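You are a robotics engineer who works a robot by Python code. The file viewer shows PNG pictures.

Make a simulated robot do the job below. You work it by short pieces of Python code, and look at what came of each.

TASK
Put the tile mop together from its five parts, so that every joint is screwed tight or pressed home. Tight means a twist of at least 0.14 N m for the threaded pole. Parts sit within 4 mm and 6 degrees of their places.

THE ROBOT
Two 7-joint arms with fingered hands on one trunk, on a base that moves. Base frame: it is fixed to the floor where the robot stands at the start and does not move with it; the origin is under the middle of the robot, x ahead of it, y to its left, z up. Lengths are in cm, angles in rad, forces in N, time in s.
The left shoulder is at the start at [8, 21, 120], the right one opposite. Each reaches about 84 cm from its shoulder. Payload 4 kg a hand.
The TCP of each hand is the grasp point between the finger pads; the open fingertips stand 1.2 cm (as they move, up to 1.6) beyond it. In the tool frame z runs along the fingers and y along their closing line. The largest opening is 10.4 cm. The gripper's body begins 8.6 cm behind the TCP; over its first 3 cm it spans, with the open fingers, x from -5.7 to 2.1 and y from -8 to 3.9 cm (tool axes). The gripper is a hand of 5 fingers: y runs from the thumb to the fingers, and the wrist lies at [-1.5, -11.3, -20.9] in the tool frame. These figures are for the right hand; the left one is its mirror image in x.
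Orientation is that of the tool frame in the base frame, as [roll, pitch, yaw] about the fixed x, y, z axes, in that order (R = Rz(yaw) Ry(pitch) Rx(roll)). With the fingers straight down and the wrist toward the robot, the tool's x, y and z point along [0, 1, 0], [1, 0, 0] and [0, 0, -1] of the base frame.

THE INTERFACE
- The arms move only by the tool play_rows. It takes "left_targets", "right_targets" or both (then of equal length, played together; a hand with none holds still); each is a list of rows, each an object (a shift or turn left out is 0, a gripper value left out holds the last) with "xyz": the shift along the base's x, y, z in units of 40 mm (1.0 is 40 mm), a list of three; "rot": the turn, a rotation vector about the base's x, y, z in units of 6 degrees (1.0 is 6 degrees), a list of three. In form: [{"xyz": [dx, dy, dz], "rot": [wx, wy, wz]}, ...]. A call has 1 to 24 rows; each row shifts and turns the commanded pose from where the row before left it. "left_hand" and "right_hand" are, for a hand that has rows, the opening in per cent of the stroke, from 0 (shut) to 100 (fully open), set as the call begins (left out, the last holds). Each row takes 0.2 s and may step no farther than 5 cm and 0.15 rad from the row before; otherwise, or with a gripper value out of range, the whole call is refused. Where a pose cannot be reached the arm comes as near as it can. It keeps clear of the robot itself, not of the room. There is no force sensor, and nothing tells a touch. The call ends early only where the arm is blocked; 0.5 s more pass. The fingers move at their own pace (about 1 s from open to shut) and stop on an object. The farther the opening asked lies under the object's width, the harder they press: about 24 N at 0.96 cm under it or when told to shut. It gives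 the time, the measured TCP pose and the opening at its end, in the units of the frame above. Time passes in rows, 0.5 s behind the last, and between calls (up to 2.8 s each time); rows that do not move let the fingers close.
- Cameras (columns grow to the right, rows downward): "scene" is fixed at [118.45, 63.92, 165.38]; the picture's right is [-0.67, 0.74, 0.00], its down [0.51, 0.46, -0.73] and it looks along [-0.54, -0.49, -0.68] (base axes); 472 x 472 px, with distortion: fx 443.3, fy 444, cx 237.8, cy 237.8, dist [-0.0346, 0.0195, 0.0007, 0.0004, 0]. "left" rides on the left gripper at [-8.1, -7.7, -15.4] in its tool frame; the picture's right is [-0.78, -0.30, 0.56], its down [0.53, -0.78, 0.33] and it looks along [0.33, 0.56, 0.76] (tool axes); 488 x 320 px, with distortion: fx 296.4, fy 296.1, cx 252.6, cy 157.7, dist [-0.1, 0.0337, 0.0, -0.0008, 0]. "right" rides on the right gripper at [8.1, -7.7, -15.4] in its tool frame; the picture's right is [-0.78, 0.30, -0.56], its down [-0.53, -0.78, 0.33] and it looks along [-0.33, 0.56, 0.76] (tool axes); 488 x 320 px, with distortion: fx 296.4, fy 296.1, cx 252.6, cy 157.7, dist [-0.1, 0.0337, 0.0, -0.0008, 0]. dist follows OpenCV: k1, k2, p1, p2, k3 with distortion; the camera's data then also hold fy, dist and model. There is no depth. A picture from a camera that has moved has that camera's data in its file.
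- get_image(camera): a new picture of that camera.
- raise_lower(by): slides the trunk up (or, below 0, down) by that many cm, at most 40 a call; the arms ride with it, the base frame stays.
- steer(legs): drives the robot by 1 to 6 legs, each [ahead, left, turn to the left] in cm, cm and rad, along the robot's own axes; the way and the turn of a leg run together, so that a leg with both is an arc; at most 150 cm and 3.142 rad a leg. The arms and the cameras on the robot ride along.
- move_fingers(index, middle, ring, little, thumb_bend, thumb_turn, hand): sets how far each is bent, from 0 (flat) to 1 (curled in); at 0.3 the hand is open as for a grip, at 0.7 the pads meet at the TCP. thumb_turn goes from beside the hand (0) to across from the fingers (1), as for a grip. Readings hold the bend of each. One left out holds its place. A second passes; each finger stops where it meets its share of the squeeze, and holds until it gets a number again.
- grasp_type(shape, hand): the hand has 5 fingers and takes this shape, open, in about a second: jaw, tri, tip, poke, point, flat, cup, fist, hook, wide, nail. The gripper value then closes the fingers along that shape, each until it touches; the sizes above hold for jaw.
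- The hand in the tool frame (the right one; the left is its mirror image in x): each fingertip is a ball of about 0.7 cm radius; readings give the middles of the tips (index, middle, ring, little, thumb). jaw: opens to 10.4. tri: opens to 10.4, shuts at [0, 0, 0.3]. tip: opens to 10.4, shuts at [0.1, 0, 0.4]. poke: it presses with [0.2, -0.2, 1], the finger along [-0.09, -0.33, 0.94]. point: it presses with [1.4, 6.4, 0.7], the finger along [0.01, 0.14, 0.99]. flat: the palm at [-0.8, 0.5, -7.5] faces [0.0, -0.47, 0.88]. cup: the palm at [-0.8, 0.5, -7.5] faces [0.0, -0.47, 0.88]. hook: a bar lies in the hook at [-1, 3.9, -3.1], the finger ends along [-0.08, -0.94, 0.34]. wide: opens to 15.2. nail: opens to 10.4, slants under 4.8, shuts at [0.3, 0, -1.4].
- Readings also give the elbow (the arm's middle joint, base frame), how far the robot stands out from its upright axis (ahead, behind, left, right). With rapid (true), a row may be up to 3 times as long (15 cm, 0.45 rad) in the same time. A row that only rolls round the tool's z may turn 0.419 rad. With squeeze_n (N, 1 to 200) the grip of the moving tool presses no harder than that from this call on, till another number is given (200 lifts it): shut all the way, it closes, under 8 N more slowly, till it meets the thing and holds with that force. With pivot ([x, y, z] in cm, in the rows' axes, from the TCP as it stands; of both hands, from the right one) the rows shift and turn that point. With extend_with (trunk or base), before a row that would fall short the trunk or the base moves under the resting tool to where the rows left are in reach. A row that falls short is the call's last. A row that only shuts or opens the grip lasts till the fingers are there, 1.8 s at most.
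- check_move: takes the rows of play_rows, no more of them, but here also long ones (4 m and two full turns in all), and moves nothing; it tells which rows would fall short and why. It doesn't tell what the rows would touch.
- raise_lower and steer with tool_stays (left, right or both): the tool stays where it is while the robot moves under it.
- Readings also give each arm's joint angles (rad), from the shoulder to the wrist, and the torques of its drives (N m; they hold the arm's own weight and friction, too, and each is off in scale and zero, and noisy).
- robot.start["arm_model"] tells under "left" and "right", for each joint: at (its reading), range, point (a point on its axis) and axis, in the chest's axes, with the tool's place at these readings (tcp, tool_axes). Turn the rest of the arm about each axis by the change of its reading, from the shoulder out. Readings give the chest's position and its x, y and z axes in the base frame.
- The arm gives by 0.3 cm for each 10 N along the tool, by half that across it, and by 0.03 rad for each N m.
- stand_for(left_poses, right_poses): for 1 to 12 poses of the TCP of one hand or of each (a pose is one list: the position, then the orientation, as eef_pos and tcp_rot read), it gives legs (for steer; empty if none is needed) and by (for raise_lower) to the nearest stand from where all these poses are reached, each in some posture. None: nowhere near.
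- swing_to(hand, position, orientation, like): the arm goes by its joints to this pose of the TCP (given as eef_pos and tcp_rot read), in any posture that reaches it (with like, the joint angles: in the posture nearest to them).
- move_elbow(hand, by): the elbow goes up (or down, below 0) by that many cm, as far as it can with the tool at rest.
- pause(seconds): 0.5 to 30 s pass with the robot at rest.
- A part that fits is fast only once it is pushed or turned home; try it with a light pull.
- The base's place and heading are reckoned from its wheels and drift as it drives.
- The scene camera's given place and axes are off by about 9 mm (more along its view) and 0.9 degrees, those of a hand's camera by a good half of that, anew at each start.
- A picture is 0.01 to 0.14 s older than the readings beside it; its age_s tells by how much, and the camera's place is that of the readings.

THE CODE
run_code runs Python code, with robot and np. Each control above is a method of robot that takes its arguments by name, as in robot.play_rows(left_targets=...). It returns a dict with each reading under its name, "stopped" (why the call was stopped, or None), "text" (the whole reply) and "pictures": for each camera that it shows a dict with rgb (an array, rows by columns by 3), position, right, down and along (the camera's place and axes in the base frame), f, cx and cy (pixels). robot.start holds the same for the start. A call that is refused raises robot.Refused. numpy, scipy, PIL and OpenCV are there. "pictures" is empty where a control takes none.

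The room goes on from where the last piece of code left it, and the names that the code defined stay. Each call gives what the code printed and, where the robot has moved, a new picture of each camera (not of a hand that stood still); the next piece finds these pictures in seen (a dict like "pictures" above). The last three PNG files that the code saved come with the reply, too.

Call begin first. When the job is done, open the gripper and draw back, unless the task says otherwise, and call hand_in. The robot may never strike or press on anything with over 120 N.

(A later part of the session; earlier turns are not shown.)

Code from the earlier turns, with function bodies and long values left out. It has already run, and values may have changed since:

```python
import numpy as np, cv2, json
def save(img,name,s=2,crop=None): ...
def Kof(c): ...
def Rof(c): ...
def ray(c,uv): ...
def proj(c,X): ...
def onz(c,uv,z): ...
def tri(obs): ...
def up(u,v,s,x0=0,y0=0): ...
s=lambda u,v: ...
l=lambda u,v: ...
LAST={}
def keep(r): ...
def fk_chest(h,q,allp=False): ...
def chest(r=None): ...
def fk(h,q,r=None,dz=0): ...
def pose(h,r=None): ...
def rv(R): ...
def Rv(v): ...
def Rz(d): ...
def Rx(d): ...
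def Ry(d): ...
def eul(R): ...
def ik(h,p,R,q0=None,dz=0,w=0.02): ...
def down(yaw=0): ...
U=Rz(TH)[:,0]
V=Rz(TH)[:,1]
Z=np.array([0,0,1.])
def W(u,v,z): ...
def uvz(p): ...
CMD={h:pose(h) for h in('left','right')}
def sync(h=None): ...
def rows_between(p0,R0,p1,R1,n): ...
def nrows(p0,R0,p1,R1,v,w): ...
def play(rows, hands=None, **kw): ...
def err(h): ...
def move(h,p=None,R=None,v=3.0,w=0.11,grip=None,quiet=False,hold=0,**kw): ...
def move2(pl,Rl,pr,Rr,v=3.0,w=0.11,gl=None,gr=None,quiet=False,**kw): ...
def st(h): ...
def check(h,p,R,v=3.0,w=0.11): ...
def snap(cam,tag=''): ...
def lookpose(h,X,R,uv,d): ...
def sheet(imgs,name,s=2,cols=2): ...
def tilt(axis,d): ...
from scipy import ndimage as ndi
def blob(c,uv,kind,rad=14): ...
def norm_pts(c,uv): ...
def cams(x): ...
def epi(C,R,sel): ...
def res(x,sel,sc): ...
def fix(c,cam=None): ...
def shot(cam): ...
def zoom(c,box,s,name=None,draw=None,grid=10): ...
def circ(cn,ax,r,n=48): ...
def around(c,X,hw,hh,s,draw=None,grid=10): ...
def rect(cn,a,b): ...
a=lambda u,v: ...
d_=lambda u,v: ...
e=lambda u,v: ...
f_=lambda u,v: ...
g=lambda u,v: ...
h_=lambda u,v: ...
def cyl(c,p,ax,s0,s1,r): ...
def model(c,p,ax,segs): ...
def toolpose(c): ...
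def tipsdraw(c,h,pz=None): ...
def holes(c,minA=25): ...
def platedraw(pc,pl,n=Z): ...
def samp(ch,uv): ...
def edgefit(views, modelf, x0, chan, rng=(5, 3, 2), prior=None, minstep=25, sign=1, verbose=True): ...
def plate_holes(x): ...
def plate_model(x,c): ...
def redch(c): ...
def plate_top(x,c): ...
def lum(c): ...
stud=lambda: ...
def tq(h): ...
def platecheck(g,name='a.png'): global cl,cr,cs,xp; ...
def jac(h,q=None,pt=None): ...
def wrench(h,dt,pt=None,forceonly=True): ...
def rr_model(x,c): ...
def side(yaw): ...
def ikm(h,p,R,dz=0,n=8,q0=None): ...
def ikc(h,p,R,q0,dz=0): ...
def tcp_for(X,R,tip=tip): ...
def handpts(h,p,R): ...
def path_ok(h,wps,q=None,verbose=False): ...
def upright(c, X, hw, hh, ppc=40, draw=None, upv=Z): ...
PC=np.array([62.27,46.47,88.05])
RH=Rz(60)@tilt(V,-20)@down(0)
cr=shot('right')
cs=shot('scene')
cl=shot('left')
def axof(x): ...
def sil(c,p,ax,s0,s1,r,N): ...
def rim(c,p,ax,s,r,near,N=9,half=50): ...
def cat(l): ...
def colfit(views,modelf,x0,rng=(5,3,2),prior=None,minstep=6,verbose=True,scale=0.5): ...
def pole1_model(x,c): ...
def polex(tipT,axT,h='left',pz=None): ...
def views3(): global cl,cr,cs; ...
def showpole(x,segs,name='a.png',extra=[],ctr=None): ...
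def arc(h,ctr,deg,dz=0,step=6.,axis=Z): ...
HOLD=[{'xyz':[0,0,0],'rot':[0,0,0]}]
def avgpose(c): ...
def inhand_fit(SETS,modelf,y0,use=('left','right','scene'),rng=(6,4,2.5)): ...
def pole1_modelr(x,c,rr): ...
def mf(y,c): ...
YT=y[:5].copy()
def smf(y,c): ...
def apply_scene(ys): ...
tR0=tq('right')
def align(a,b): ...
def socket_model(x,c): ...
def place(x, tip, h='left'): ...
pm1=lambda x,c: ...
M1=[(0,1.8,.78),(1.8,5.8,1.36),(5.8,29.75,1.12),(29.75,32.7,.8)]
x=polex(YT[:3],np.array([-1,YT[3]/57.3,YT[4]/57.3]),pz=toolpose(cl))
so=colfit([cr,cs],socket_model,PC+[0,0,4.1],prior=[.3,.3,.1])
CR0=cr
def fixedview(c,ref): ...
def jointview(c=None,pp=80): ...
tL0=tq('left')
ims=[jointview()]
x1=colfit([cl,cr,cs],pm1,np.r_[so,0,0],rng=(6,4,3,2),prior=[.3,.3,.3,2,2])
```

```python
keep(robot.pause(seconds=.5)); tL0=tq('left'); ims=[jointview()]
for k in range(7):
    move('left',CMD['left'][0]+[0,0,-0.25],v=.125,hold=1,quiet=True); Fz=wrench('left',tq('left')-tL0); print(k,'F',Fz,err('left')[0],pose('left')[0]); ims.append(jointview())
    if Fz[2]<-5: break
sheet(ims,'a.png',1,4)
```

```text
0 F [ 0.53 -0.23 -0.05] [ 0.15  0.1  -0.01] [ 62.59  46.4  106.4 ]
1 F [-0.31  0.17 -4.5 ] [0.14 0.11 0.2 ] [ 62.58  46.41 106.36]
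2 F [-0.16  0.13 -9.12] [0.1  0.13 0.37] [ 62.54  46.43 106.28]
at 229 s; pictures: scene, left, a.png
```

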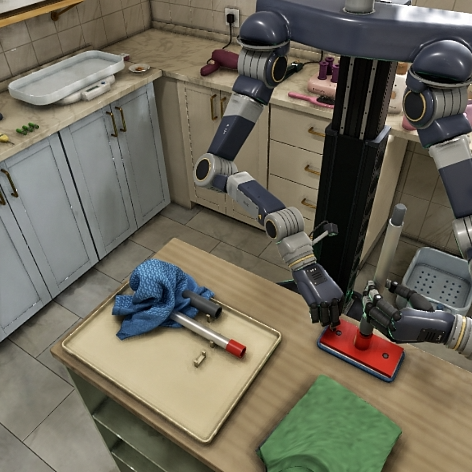

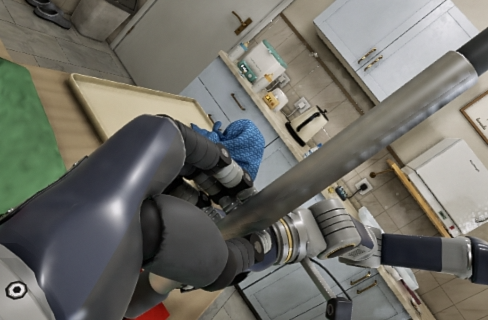

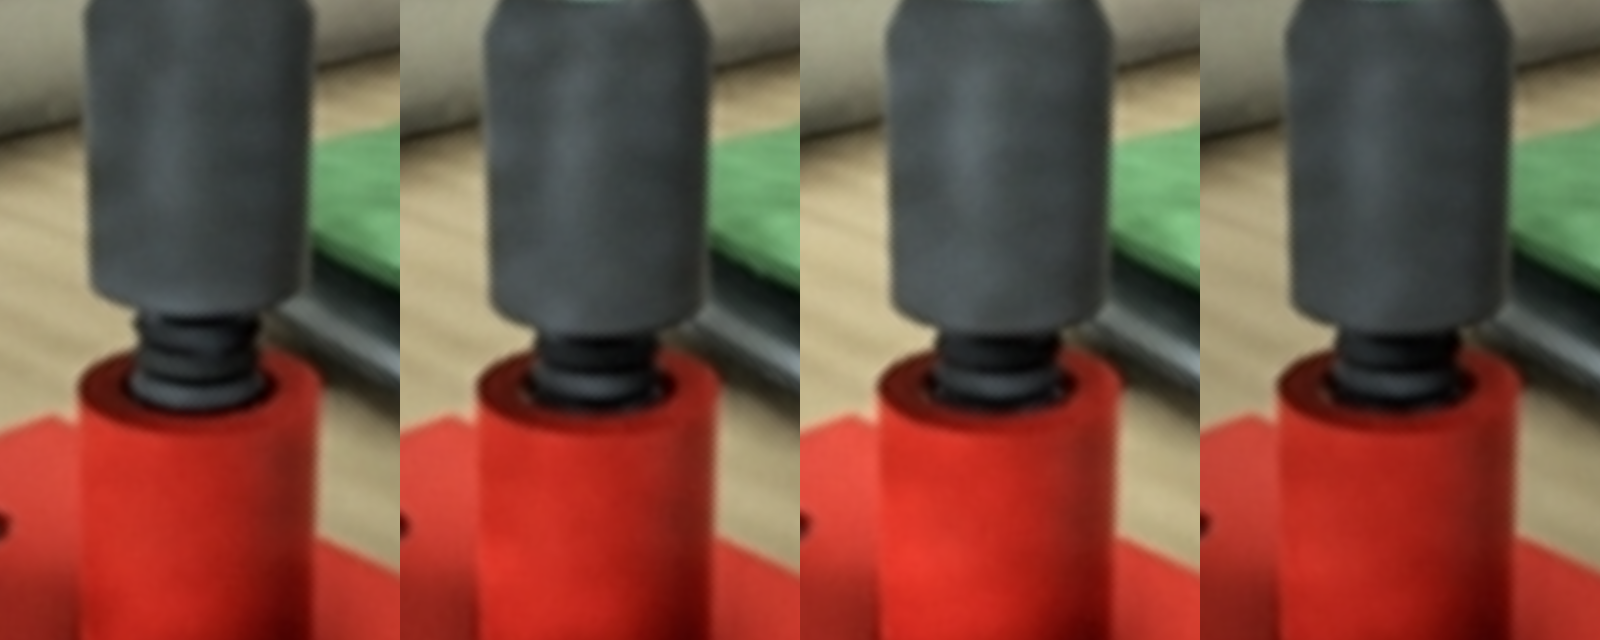

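```python
def gapmeas(c=None):
    im=jointview(c).astype(float); col=im[:,170:230].mean(1); l=col.mean(1); rd=col[:,0]-col[:,1]
    g=np.gradient(ndi.gaussian_filter1d(l,2)); a=250+np.argmin(g[250:440])
    side_=im[:,100:125].mean(1); r2=ndi.gaussian_filter1d(side_[:,0]-side_[:,1],2); b=320+np.argmax(np.gradient(r2)[320:460])
    top=im[:200,185:215].mean((1,2)); t_=np.argmin(np.gradient(ndi.gaussian_filter1d(top,2)))
    return a,b,t_
def twist(deg,dz=0,step=4,tipT=None):
    ctr=CMD['left'][0]+CMD['left'][1]@(YT[:3] if tipT is None else tipT)
    return play({'left':arc('left',ctr,deg,dz=dz,step=step)+HOLD})
ims=[jointview()]; print(gapmeas())
move('left',CMD['left'][0]+[0,0,0.4],v=.2,quiet=True)
twist(85); st('left'); ims.append(jointview()); print(gapmeas()); print(uvz(LAST['left_elbow']))
move('left',CMD['left'][0]+[0,0,-0.35],v=.2,hold=1); ims.append(jointview()); print(gapmeas())
for k in range(3):
    twist(-30,dz=-.035); st('left'); ims.append(jointview()); print(gapmeas())
sheet(ims,'a.png',1,3)
```

```text
(np.int64(333), np.int64(418), np.int64(2))
left pos [ 62.72  46.14 106.46] uvz [ 69.41  35.28 106.46] err [ 0.2  -0.22  0.15] [ 0.5  -0.68 -0.61] w 0.56 q [ 1.51 -0.55 -0.69  2.09  1.22 -0.9   0.  ]
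(np.int64(339), np.int64(414), np.int64(3))
[ 28.07  14.25 100.19]
left pos [ 62.76  46.27 106.48] uvz [ 69.47  35.4  106.48] err [ 0.24 -0.09  0.52] [ 0.56 -0.7  -0.38] w 0.44 q [ 1.5  -0.55 -0.68  2.08  1.23 -0.9  -0.  ]
(np.int64(340), np.int64(416), np.int64(3))
left pos [ 62.83  45.73 106.15] uvz [ 69.46  34.85 106.15] err [ 0.33 -0.59  0.22] [ 0.42 -0.46 -0.56] w 0.49 q [ 1.5   0.02 -0.76  1.8   1.53 -1.24  0.18]
(np.int64(340), np.int64(413), np.int64(4))
left pos [ 62.45  45.92 106.07] uvz [ 69.11  35.1  106.07] err [-0.02 -0.38  0.18] [-0.02 -0.59 -0.42] w 0.32 q [ 1.26  0.51 -0.81  1.35  1.95 -1.49  0.07]
(np.int64(336), np.int64(424), np.int64(3))
left pos [ 62.38  46.06 106.18] uvz [ 69.07  35.25 106.18] err [-0.06 -0.24  0.32] [-0.44 -0.28 -0.39] w 0.37 q [ 0.9   0.88 -0.82  0.78  2.18 -1.9  -0.13]
(np.int64(332), np.int64(415), np.int64(3))
at 242 s; pictures: scene, right, left, a.png
```

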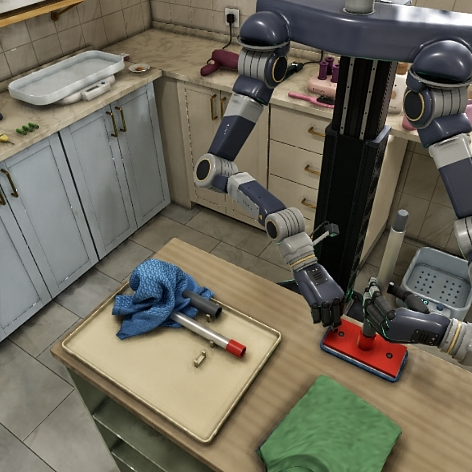

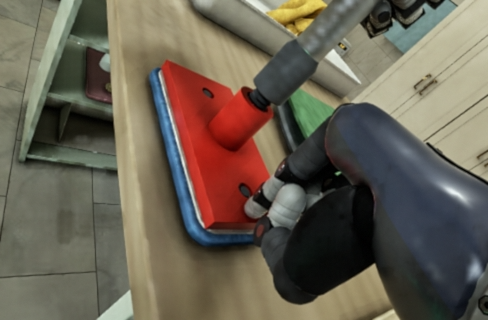

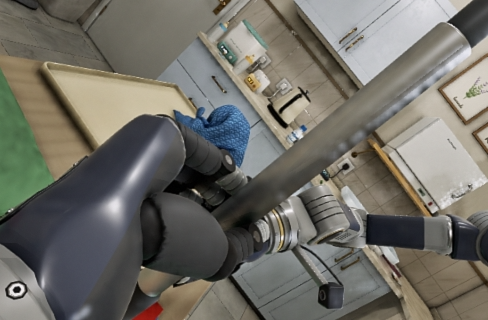

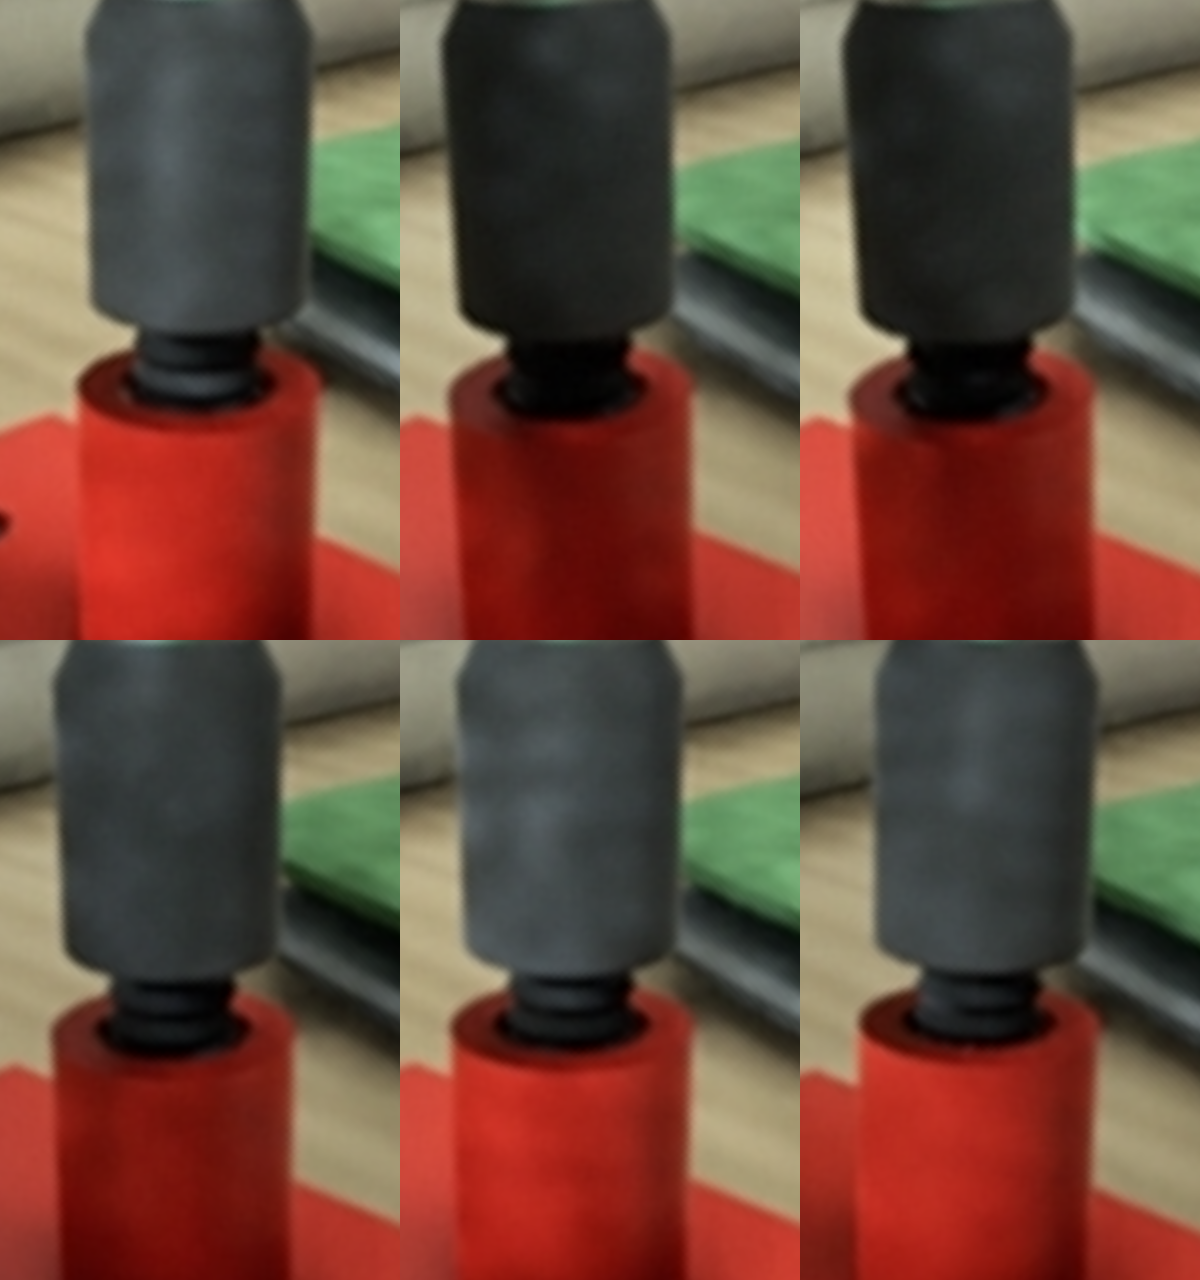

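```python
views3(); print(LAST['left_fingertips'],LAST['left_bend'],tq('left')-tL0,wrench('right',tq('right')-tR0),err('right'))
def plate_top2(x,c): return plate_model(np.r_[x,7.8,3.81,0.92],c)
xp=colfit([cr,cs],plate_top2,np.r_[PC+[0,.5,0],0,0,99],rng=(8,5,3,2),prior=[1,1,.2,2,2,5]); print('plate',xp)
x1=colfit([cl,cr,cs],pm1,np.r_[xp[:2],91.5,0,0],rng=(10,6,4,3,2),prior=[.3,.3,.3,2,2]); print('pole',x1)
p,R=toolpose(cl); ax=axof(x1); s_=(p-x1[:3])@ax; print('pole at grip, tool frame',R.T@(x1[:3]+ax*s_-p),R.T@ax,s_)
Rp_=plate_holes(xp)[2]
showpole(x1,M1,extra=platedraw(xp[:3],Rp_[:,0],Rp_[:,2]))
sheet([zoom(cl,(120,100,340,300),4,None,tipsdraw(cl,'left')),zoom(cs,(320,250,440,390),5.7)],'b.png',1)
```

```text
[[-0.82, 0.61, 0.29], [1.12, 0.39, 0.26], [2.61, 0.58, -0.04], [4.23, 1.08, -1.26], [-0.19, -0.98, 0.14]] [0.71, 0.71, 0.71, 0.7, 0.68, 1.0] [ 2.91  1.11 -0.14 -3.75 -1.65  1.01 -0.13] [ -1.78 -11.61 -15.62] (array([-0.07,  0.36,  1.04]), array([ 1.32, -0.31,  0.28]))
right 82 / 120 0.29; scene 107 / 120 0.3; 
plate [ 62.09  47.51  88.02   1.84   0.27 100.39]
left 26 / 81 0.7; right 62 / 74 0.52; scene 85 / 101 0.19; 
pole [62.58 47.4  91.64 -1.06 -0.34]
pole at grip, tool frame [-0.04 -0.57 -0.91] [-1.    0.06  0.01] 14.375928401715573
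at 242 s; pictures: a.png, b.png
```

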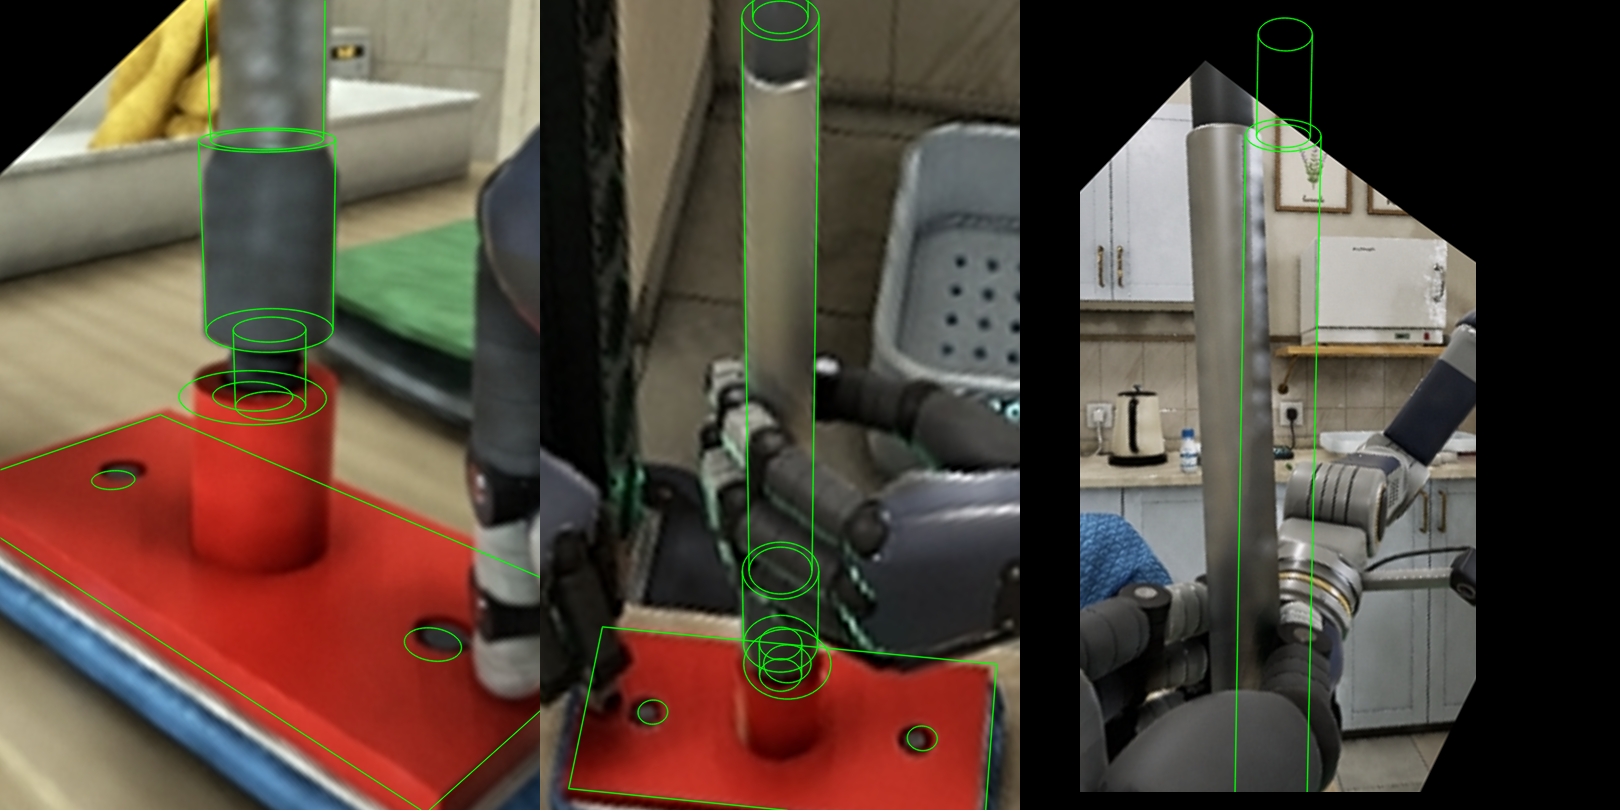

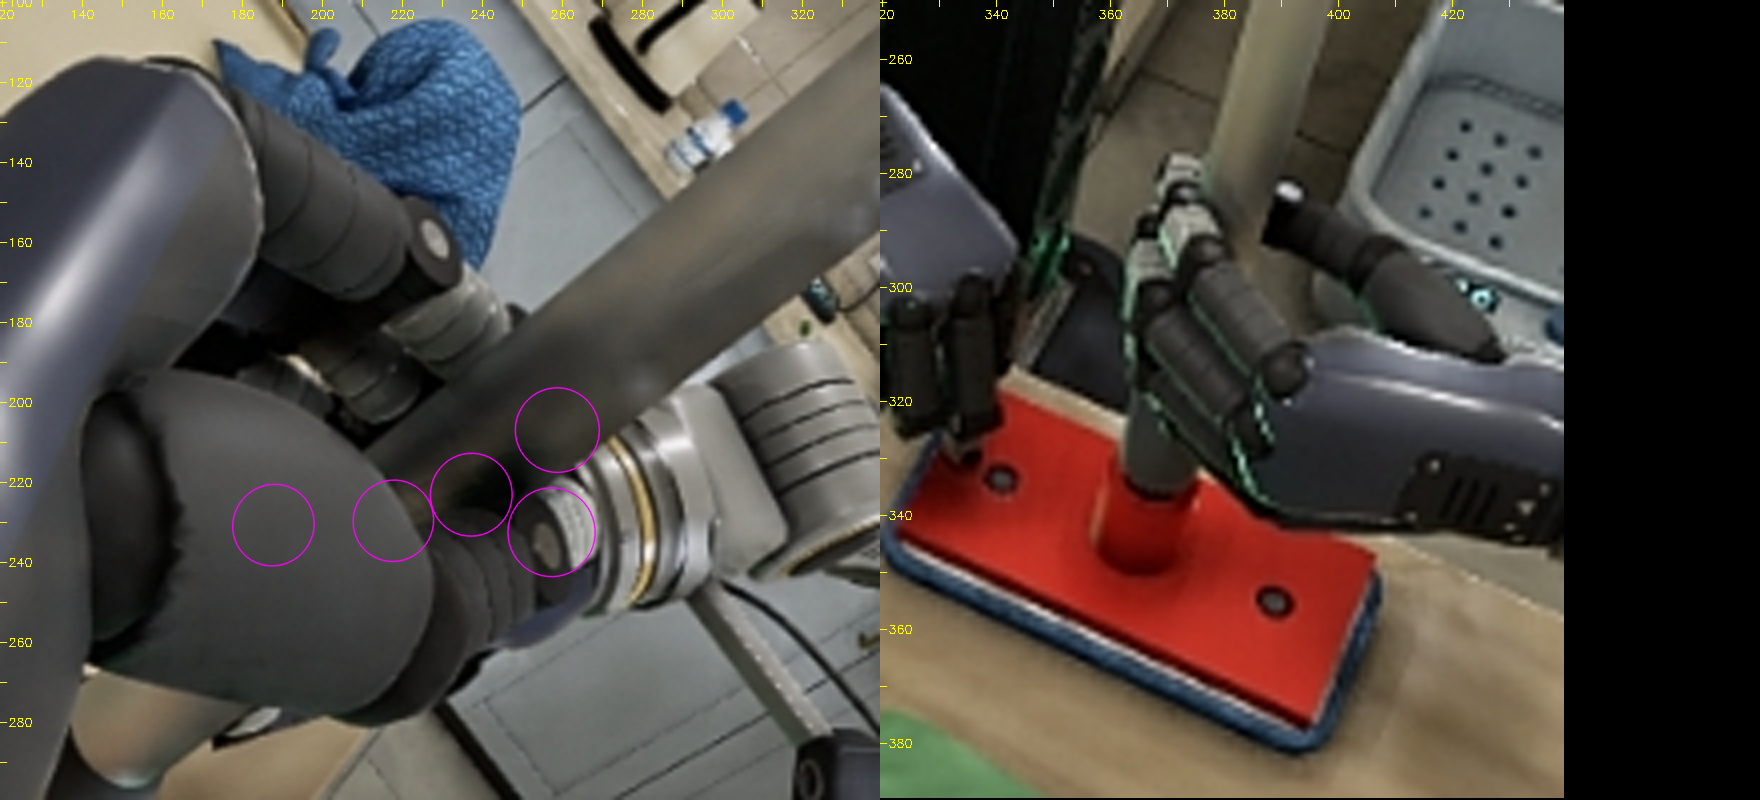

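```python
x1=colfit([cl,cr,cs],pm1,np.r_[62.5,47.4,91.5,3,0],rng=(10,6,4,3,2),prior=[.3,.3,.3,2,2]); print('pole',x1)
p,R=toolpose(cl); ax=axof(x1); s_=(p-x1[:3])@ax; print('pole at grip, tool frame',R.T@(x1[:3]+ax*s_-p),R.T@ax,s_)
def head_model(x,c):
    R=Rz(x[5])@Rx(x[3])@Ry(x[4]); n=R[:,2]; p=x[:3]
    t=np.radians(np.arange(0,360,30)); l=[plate_model(np.r_[x,7.8,3.81,0.92],c),sil(c,p,n,1.2,3.6,1.55,20)]
    for sg in(1,-1):
        o=np.outer(np.cos(t),R[:,0])+np.outer(np.sin(t),R[:,1]); X=p+sg*5.195*R[:,0]+.62*o; l.append((X,X+.05*o))
    return cat(l)
xp=colfit([cr,cs],head_model,np.r_[62.3,47.3,88.2,0,0,100],rng=(8,5,3,2),prior=[1,1,.3,3,3,5]); Rp_=plate_holes(xp)[2]; print('plate',xp,'normal',np.degrees(Rp_[:2,2]))
showpole(x1,M1,extra=platedraw(xp[:3],Rp_[:,0],Rp_[:,2]))
```

```text
left 68 / 81 0.46; right 58 / 74 0.2; scene 87 / 101 0.27; 
pole [62.47 47.48 91.36  2.41  0.51]
pole at grip, tool frame [ 0.05 -0.01 -1.5 ] [-0.99  0.1  -0.03] 14.626560738551365
right 146 / 184 0.46; scene 166 / 184 0.33; 
plate [62.28 47.35 88.16  1.02 -0.56 99.12] normal [ 1.09 -0.39]
at 242 s; pictures: a.png
```

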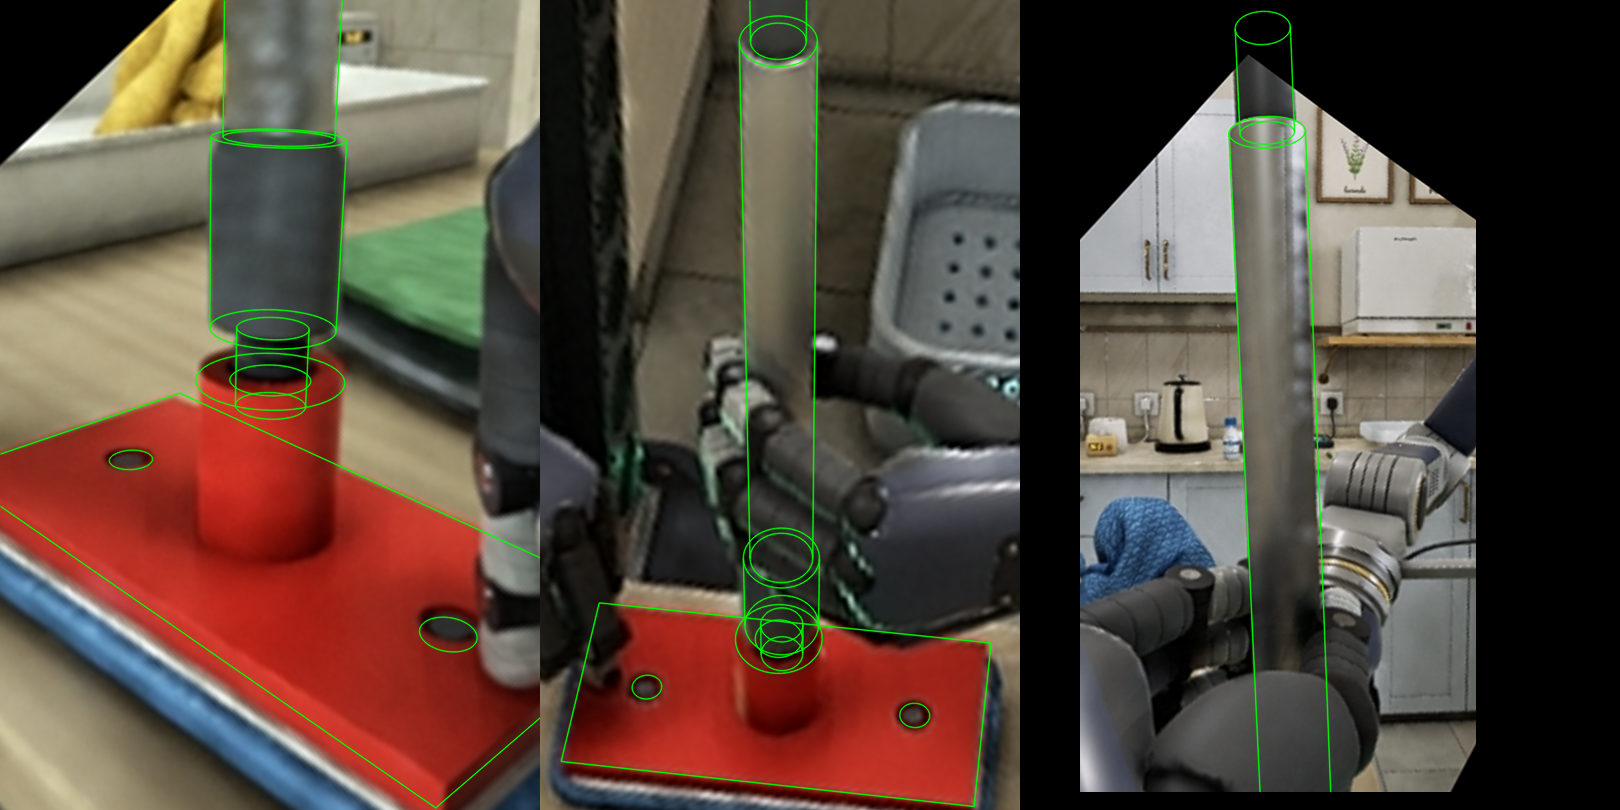

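```python
def state(g=None,show=True):
    global x1,xp
    views3()
    xp=colfit([cr,cs],head_model,np.r_[xp[:2],88.1,0,0,xp[5]],rng=(8,5,3,2),prior=[1,1,.3,3,3,5],verbose=False); Rp_=plate_holes(xp)[2]
    x1=colfit([cl,cr,cs],pm1,np.r_[xp[:2],x1[2],0,0] if g is None else g,rng=(10,6,4,3,2),prior=[.3,.3,.3,2,2]); 
    p,R=toolpose(cl); ax=axof(x1); s_=(p-x1[:3])@ax
    print('plate',xp[:3],xp[5].round(1),'normal',np.degrees(Rp_[:2,2]),'pole',x1,'in hand',R.T@(x1[:3]+ax*s_-p),round(s_,2),'w',LAST['left_grip_width'])
    if show: showpole(x1,M1,extra=platedraw(xp[:3],Rp_[:,0],Rp_[:,2]))
move('left',grip=24,hold=5); print(LAST['left_fingertips'])
state()
sheet([jointview(cr)],'b.png',1,1)
```

```text
left pos [ 62.41  46.53 106.09] uvz [ 69.17  35.71 106.09] err [-0.03  0.23  0.23] [-0.26  0.08 -0.1 ] w 2.54 q [ 0.9   0.89 -0.82  0.78  2.18 -1.9  -0.13]
[[-0.57, 1.92, 0.43], [1.08, 1.98, 0.34], [2.71, 2.04, 0.0], [4.19, 2.26, -1.26], [-0.01, -2.09, 0.33]]
left 59 / 81 0.71; right 59 / 74 0.13; scene 85 / 101 0.23; 
plate [62.17 47.09 87.84] 98.6 normal [ 0.41 -0.68] pole [62.21 47.04 91.19  0.78  0.54] in hand [-0.02 -0.5  -0.45] 14.65 w 2.54
at 245 s; pictures: scene, left, a.png, b.png
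```

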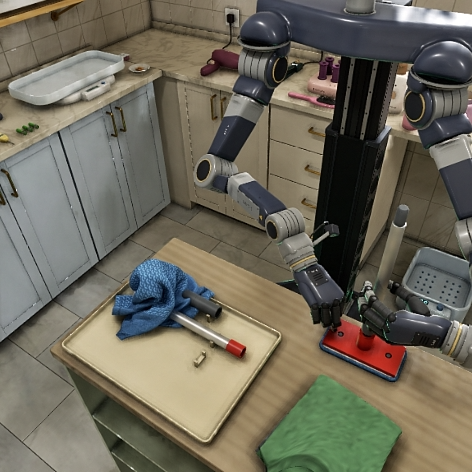

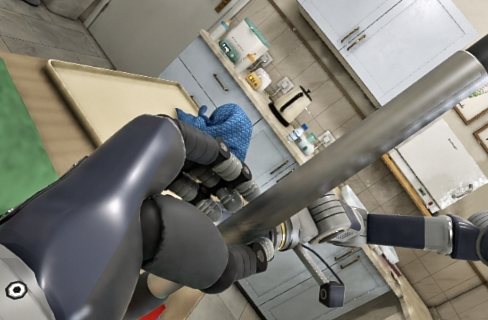

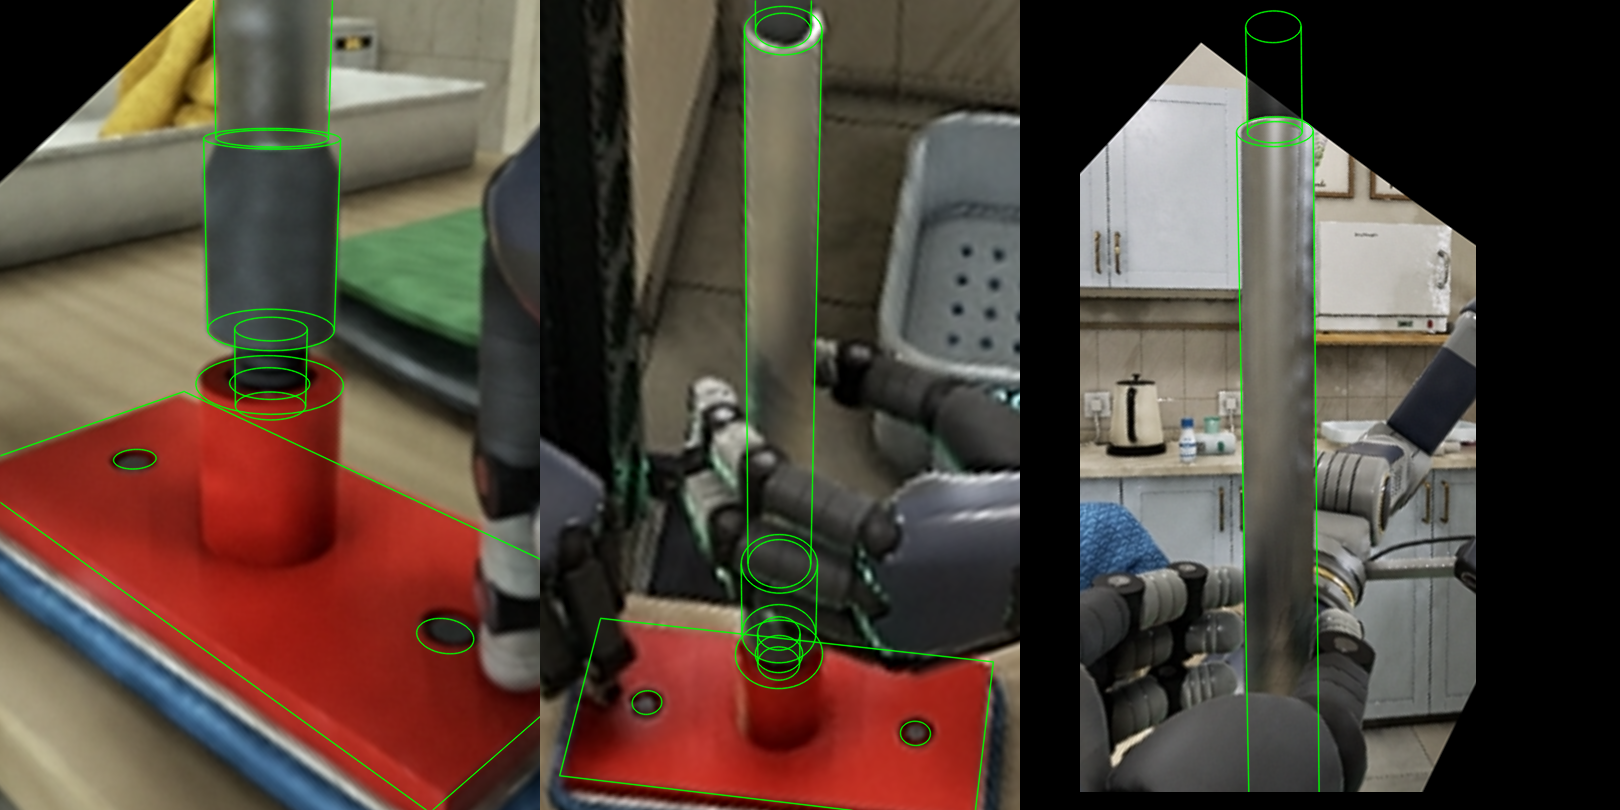

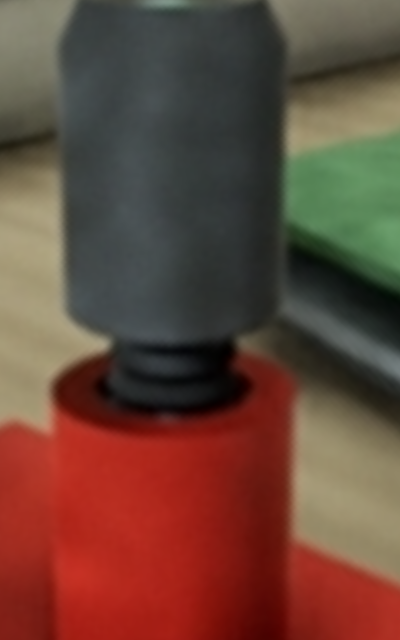

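```python
move('left',grip=50,hold=4); state()
AX=x1[:2].copy()
for dz in (8,14,20):
    print('dz',dz); q=np.array([1.5,1.4,-1.5,2.,1.,-1.,0.5])
    for lst in ((0,20,40,60,80),(0,-20,-40,-60,-80,-100,-120,-140,-160)):
        q_=q
        for yw in lst:
            q_,e_=ikc('left',np.r_[AX,119.5],down(yw),q_,dz); pts=fk('left',q_,dz=dz)[2]; print(yw,q_,round(e_,2),'elb',uvz(pts[3]))
    q_,e_=ikc('right',*pose('right'),np.array(LAST['right_joint angles']),dz); print('right',q_,e_)
```

```text
left pos [ 62.4   46.4  106.04] uvz [ 69.14  35.59 106.04] err [-0.04  0.1   0.18] [-0.35  0.11 -0.1 ] w 5.14 q [ 0.9   0.89 -0.82  0.77  2.18 -1.9  -0.13]
left 60 / 81 0.74; right 59 / 74 0.33; scene 78 / 101 0.25; 
plate [62.17 47.03 87.82] 98.7 normal [-0.66 -0.78] pole [62.16 46.94 91.24  0.65  0.67] in hand [-0.03 -0.62 -0.45] 14.62 w 5.14
dz 8
0 [ 1.22  1.57 -1.27  2.    1.25 -1.39  0.78] 0.0 elb [ 39.02  59.88 132.44]
20 [ 1.11  1.66 -1.32  2.02  1.15 -1.55  1.24] 0.0 elb [ 41.96  58.74 135.37]
40 [ 0.98  1.78 -1.41  1.97  1.19 -1.7   1.65] 0.0 elb [ 45.2   56.53 139.16]
60 [ 0.84  1.89 -1.52  1.86  1.31 -1.83  2.01] 0.0 elb [ 48.01  53.62 142.33]
80 [ 0.71  1.96 -1.64  1.71  1.48 -1.91  2.3 ] 0.0 elb [ 50.08  50.71 144.53]
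0 [ 1.22  1.57 -1.27  2.    1.25 -1.39  0.78] 0.0 elb [ 39.02  59.88 132.44]
-20 [ 1.25  1.46 -1.19  1.92  1.41 -1.35  0.29] 0.0 elb [ 38.05  59.86 128.9 ]
-40 [ 1.23  1.4  -1.15  1.79  1.6  -1.38 -0.18] 0.0 elb [ 38.65  59.4  127.25]
-60 [ 1.17  1.41 -1.14  1.63  1.8  -1.47 -0.59] 0.0 elb [ 40.33  58.91 127.55]
-80 [ 1.08  1.47 -1.18  1.45  1.97 -1.59 -0.96] 0.0 elb [ 42.7   58.25 129.25]
-100 [ 0.98  1.54 -1.26  1.29  2.11 -1.73 -1.31] 0.0 elb [ 45.46  57.06 131.7 ]
-120 [ 0.87  1.63 -1.38  1.14  2.2  -1.88 -1.64] 0.0 elb [ 48.26  55.23 134.39]
-140 [ 0.75  1.72 -1.53  1.04  2.26 -2.   -1.99] 0.0 elb [ 50.66  52.87 137.38]
-160 [ 0.62  1.92 -1.92  0.99  2.46 -2.   -2.43] 0.0 elb [ 52.1   48.85 143.89]
right [ 0.05  0.59 -1.25  1.15  0.62 -0.38 -0.06] 0.00011058110815060474
dz 14
0 [ 1.24  1.44 -1.43  2.04  1.06 -1.29  0.8 ] 0.0 elb [ 38.11  59.82 134.82]
20 [ 1.12  1.52 -1.49  2.06  0.95 -1.48  1.28] 0.0 elb [ 41.69  58.9  137.44]
40 [ 0.97  1.65 -1.57  2.    1.01 -1.64  1.72] 0.0 elb [ 45.74  56.82 141.51]
60 [ 0.82  1.76 -1.66  1.89  1.17 -1.76  2.09] 0.0 elb [ 49.11  53.85 145.03]
80 [ 0.69  1.84 -1.75  1.74  1.38 -1.83  2.39] 0.0 elb [ 51.44  50.86 147.43]
0 [ 1.24  1.44 -1.43  2.04  1.06 -1.29  0.8 ] 0.0 elb [ 38.11  59.82 134.82]
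-20 [ 1.29  1.34 -1.36  1.95  1.26 -1.23  0.27] 0.0 elb [ 36.49  59.6  131.75]
-40 [ 1.27  1.28 -1.28  1.82  1.49 -1.28 -0.23] 0.0 elb [ 37.01  58.96 129.95]
-60 [ 1.2   1.29 -1.25  1.66  1.7  -1.39 -0.65] 0.0 elb [ 38.91  58.52 130.22]
-80 [ 1.11  1.35 -1.28  1.48  1.88 -1.51 -1.03] 0.0 elb [ 41.6   58.08 132.04]
-100 [ 1.    1.44 -1.35  1.32  2.03 -1.65 -1.38] 0.0 elb [ 44.71  57.14 134.63]
-120 [ 0.88  1.52 -1.45  1.17  2.12 -1.79 -1.71] 0.0 elb [ 47.87  55.49 137.39]
-140 [ 0.76  1.6  -1.57  1.07  2.17 -1.91 -2.03] 0.0 elb [ 50.66  53.28 139.97]
-160 [ 0.66  1.67 -1.7   1.02  2.17 -2.   -2.35] 0.0 elb [ 52.78  50.88 142.41]
right [-0.02  0.64 -1.38  0.92  0.73 -0.15 -0.04] 0.00036620041686539464
dz 20
0 [ 1.27  1.28 -1.59  2.02  0.86 -1.21  0.8 ] 0.0 elb [ 36.98  59.17 136.61]
20 [ 1.14  1.33 -1.62  2.04  0.72 -1.43  1.28] 0.0 elb [ 40.82  58.38 138.01]
40 [ 0.97  1.46 -1.69  1.99  0.79 -1.62  1.74] 0.0 elb [ 45.72  56.78 142.08]
60 [ 0.8   1.6  -1.77  1.88  0.99 -1.72  2.14] 0.0 elb [ 49.87  53.96 146.29]
80 [ 0.66  1.69 -1.85  1.73  1.24 -1.78  2.45] 0.0 elb [ 52.6   50.93 149.2 ]
0 [ 1.27  1.28 -1.59  2.02  0.86 -1.21  0.8 ] 0.0 elb [ 36.98  59.17 136.61]
-20 [ 1.34  1.23 -1.52  1.94  1.12 -1.11  0.24] 0.0 elb [ 35.05  58.98 134.87]
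-40 [ 1.31  1.17 -1.42  1.81  1.38 -1.18 -0.29] 0.0 elb [ 35.47  58.15 133.02]
-60 [ 1.24  1.17 -1.36  1.64  1.61 -1.31 -0.73] 0.0 elb [ 37.6   57.68 133.05]
-80 [ 1.13  1.24 -1.36  1.47  1.79 -1.44 -1.11] 0.0 elb [ 40.64  57.42 134.82]
-100 [ 1.01  1.32 -1.42  1.31  1.93 -1.58 -1.45] 0.0 elb [ 44.12  56.72 137.43]
-120 [ 0.88  1.41 -1.51  1.16  2.03 -1.72 -1.77] 0.0 elb [ 47.61  55.24 140.18]
-140 [ 0.76  1.49 -1.62  1.06  2.07 -1.83 -2.09] 0.0 elb [ 50.69  53.13 142.68]
-160 [ 0.65  1.55 -1.73  1.01  2.07 -1.92 -2.39] 0.0 elb [ 53.05  50.85 144.8 ]
right [-0.21  0.68 -1.5   0.6   0.54  0.11  0.36] 0.0006993599438098636
at 247 s; pictures: scene, left, a.png
```

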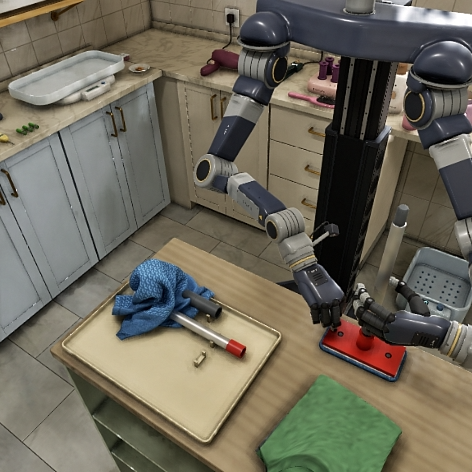

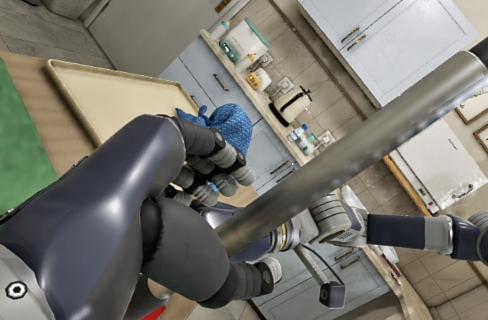

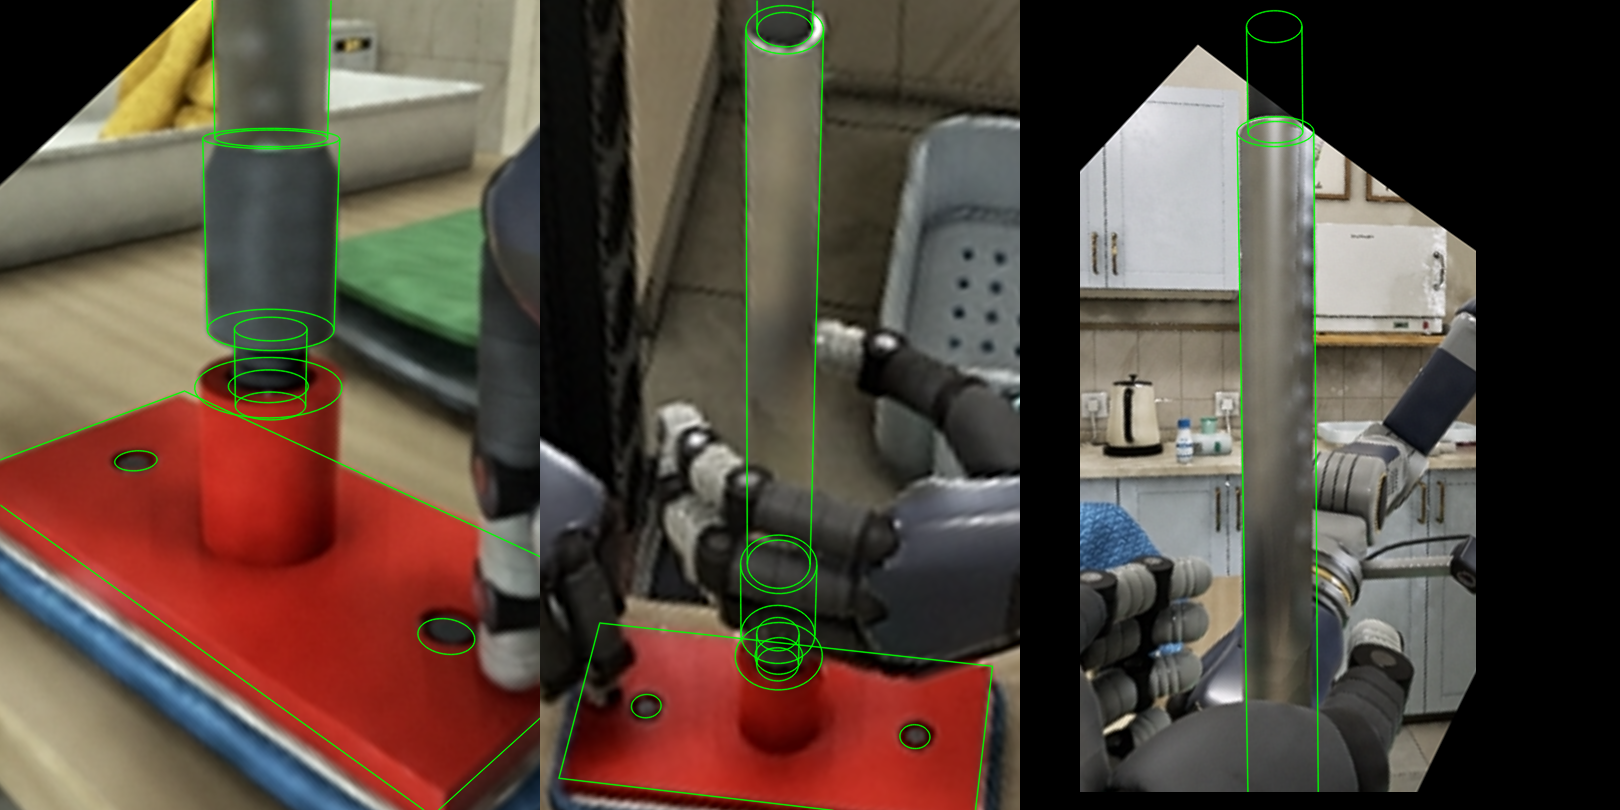

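```python
move('left',CMD['left'][0]-CMD['left'][1][:,2]*7+Z*2,grip=70,v=1.5)
move('right',CMD['right'][0]+[0,0,2],v=.4)
wps=[(W(68,46,122),side(-100)),(W(68,48,128),Rz(-70)@tilt(V,-45)@down(0)@Rz(-40)),(W(68,48,126),down(-40))]
path_ok('left',wps)
move('left',*wps[0],v=2.5)
r=keep(robot.raise_lower(by=14,tool_stays='right')); print(r['stopped'],r['chest position']); 
CMD['left']=(CMD['left'][0]+[0,0,r['chest position'][2]-125.1],CMD['left'][1]); st('left'); st('right')
```

```text
left pos [ 65.25  52.12 108.01] uvz [ 72.89  40.76 108.01] err [-0.21 -0.5   0.06] [0.02 0.3  0.31] w 7.03 q [ 0.8   1.23 -1.49  0.3   2.84 -2.   -0.37]
right pos [63.08 39.64 89.82] uvz [68.71 28.81 89.82] err [-0.13  0.25 -0.14] [-0.15 -0.    0.23] w 0.01 q [ 0.1   0.68 -1.22  1.43  0.55 -0.68  0.09]
 wp [ 68.  46. 122.] [ 1.23  0.98 -0.63  1.16  2.18 -1.69  0.42] 0.0 elb [ 37.73  54.32 106.92] wr [ 60.46  68.58 120.49]
 wp [ 68.  48. 128.] [ 1.29  1.22 -0.5   1.37  1.96 -1.59 -0.23] 0.0 elb [ 37.55  57.92 112.81] wr [ 54.83  66.22 135.97]
 wp [ 68.  48. 126.] [ 1.29  1.7  -0.88  1.33  1.9  -1.71 -0.46] 0.0 elb [ 37.63  60.38 127.54] wr [ 60.27  56.44 146.92]
left pos [ 59.26  55.96 122.01] uvz [ 67.6   45.53 122.01] err [-0.31 -0.53  0.01] [-0.05  0.5   0.07] w 7.04 q [ 1.42  1.14 -1.05  1.2   2.51 -1.52  0.28]
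None [20.91, 13.9, 138.79]
left pos [ 59.37  56.09 135.94] uvz [ 67.73  45.64 135.94] err [-0.2  -0.4   0.25] [-0.04  0.5  -0.04] w 7.04 q [ 1.41  1.14 -1.05  1.2   2.51 -1.52  0.28]
right pos [63.02 39.66 89.61] uvz [68.65 28.83 89.61] err [-0.19  0.27 -0.35] [-0.15 -0.    0.34] w 0.01 q [ 0.01  0.61 -1.33  1.    0.65 -0.24 -0.03]
at 254 s; pictures: scene, right, left
```

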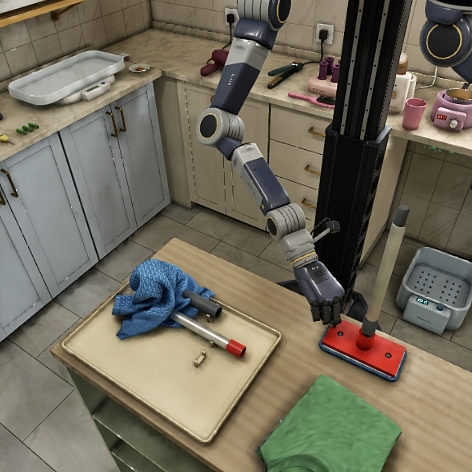

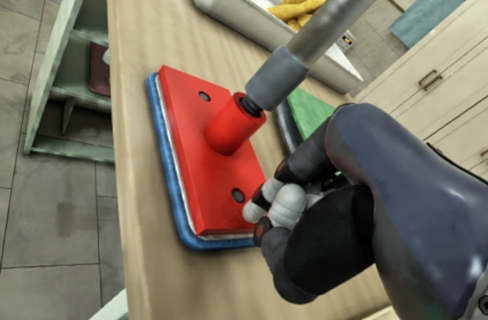

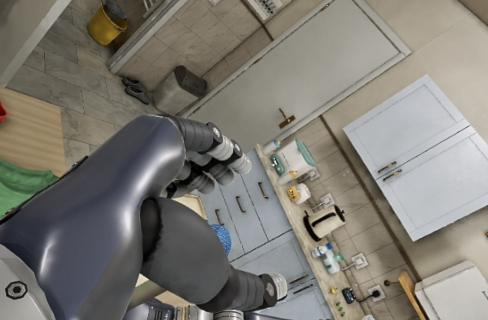

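```python
def resync(h):
    c=shot(h); CMD[h]=avgpose(c); return c
resync('left'); resync('right')
wps=[(W(68,44,134),Rz(-60)@tilt(V,-20)@tilt(U,0)@down(0)),(np.r_[AX,131],down(-20))]
if path_ok('left',wps):
    for p,R in wps: move('left',p,R,v=2.5)
    keep(robot.grasp_type(shape='tri',hand='left'))
PC=np.array([62.17,47.03,88.05]); PL=Rz(98.6)[:,0]
move('right',tcp_for(PC-6.6*PL+[0,0,.4],RH),RH,v=.4,hold=1); tR0=tq('right')
for k in range(8):
    move('right',CMD['right'][0]+[0,0,-0.3],v=.2,hold=1,quiet=True); Fz=wrench('right',tq('right')-tR0); print('F',Fz,err('right')[0])
    if Fz[2]<-18: break
move('left',grip=50,hold=3); print(LAST['left_fingertips'])
views3()
p=np.r_[AX,91.25]
sheet([around(cl,p+[0,0,30],90,90,4,model(cl,p,Z,M1)+tipsdraw(cl,'left')),upright(cs,p+[0,0,34],10,10,36,model(cs,p,Z,M1)+tipsdraw(cs,'left'))],'a.png',1)
```

```text
wp [ 68.  44. 134.] [ 1.3   1.35 -0.85  1.41  2.04 -1.63 -0.82] 0.0 elb [ 36.89  59.48 131.03] wr [ 60.39  60.18 149.78]
 wp [ 68.99  36.15 131.  ] [ 1.2   1.57 -1.04  1.85  1.52 -1.46  0.3 ] 0.0 elb [ 39.72  59.75 137.66] wr [ 58.84  41.45 151.92]
left pos [ 59.91  54.27 134.17] uvz [ 67.97  43.76 134.17] err [ 0.01 -0.25  0.17] [ 0.03 -0.27 -0.21] w 7.04 q [ 1.32  1.36 -0.87  1.44  2.07 -1.61 -0.82]
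left pos [ 62.14  46.74 131.19] uvz [ 68.94  35.96 131.19] err [-0.02 -0.2   0.19] [-0.06 -0.31 -0.05] w 7.04 q [ 1.27  1.67 -1.13  1.88  1.61 -1.33  0.31]
right pos [63.22 39.99 89.46] uvz [68.9  29.13 89.46] err [0.04 0.03 0.1 ] [ 0.11  0.2  -0.18] w 0.01 q [-0.02  0.61 -1.33  0.96  0.67 -0.21 -0.03]
F [ 2.06  3.76 -2.81] [ 0.03 -0.06  0.13]
F [ 1.49  3.38 -5.68] [0.11 0.03 0.23]
F [ 1.4   2.37 -7.87] [0.09 0.09 0.57]
F [  2.11   4.45 -13.81] [0.1  0.11 0.86]
F [  1.52   3.82 -19.4 ] [0.18 0.17 1.1 ]
left pos [ 62.06  46.75 131.14] uvz [ 68.86  35.99 131.14] err [-0.1  -0.19  0.14] [-0.05 -0.26 -0.22] w 5.2 q [ 1.27  1.7  -1.13  1.87  1.64 -1.32  0.31]
[[-0.85, 3.37, 0.4], [0.87, 3.34, 0.41], [2.54, -0.66, -5.48], [3.66, -0.82, -6.21], [-0.02, -3.39, 0.28]]
at 269 s; pictures: scene, right, left, a.png
```

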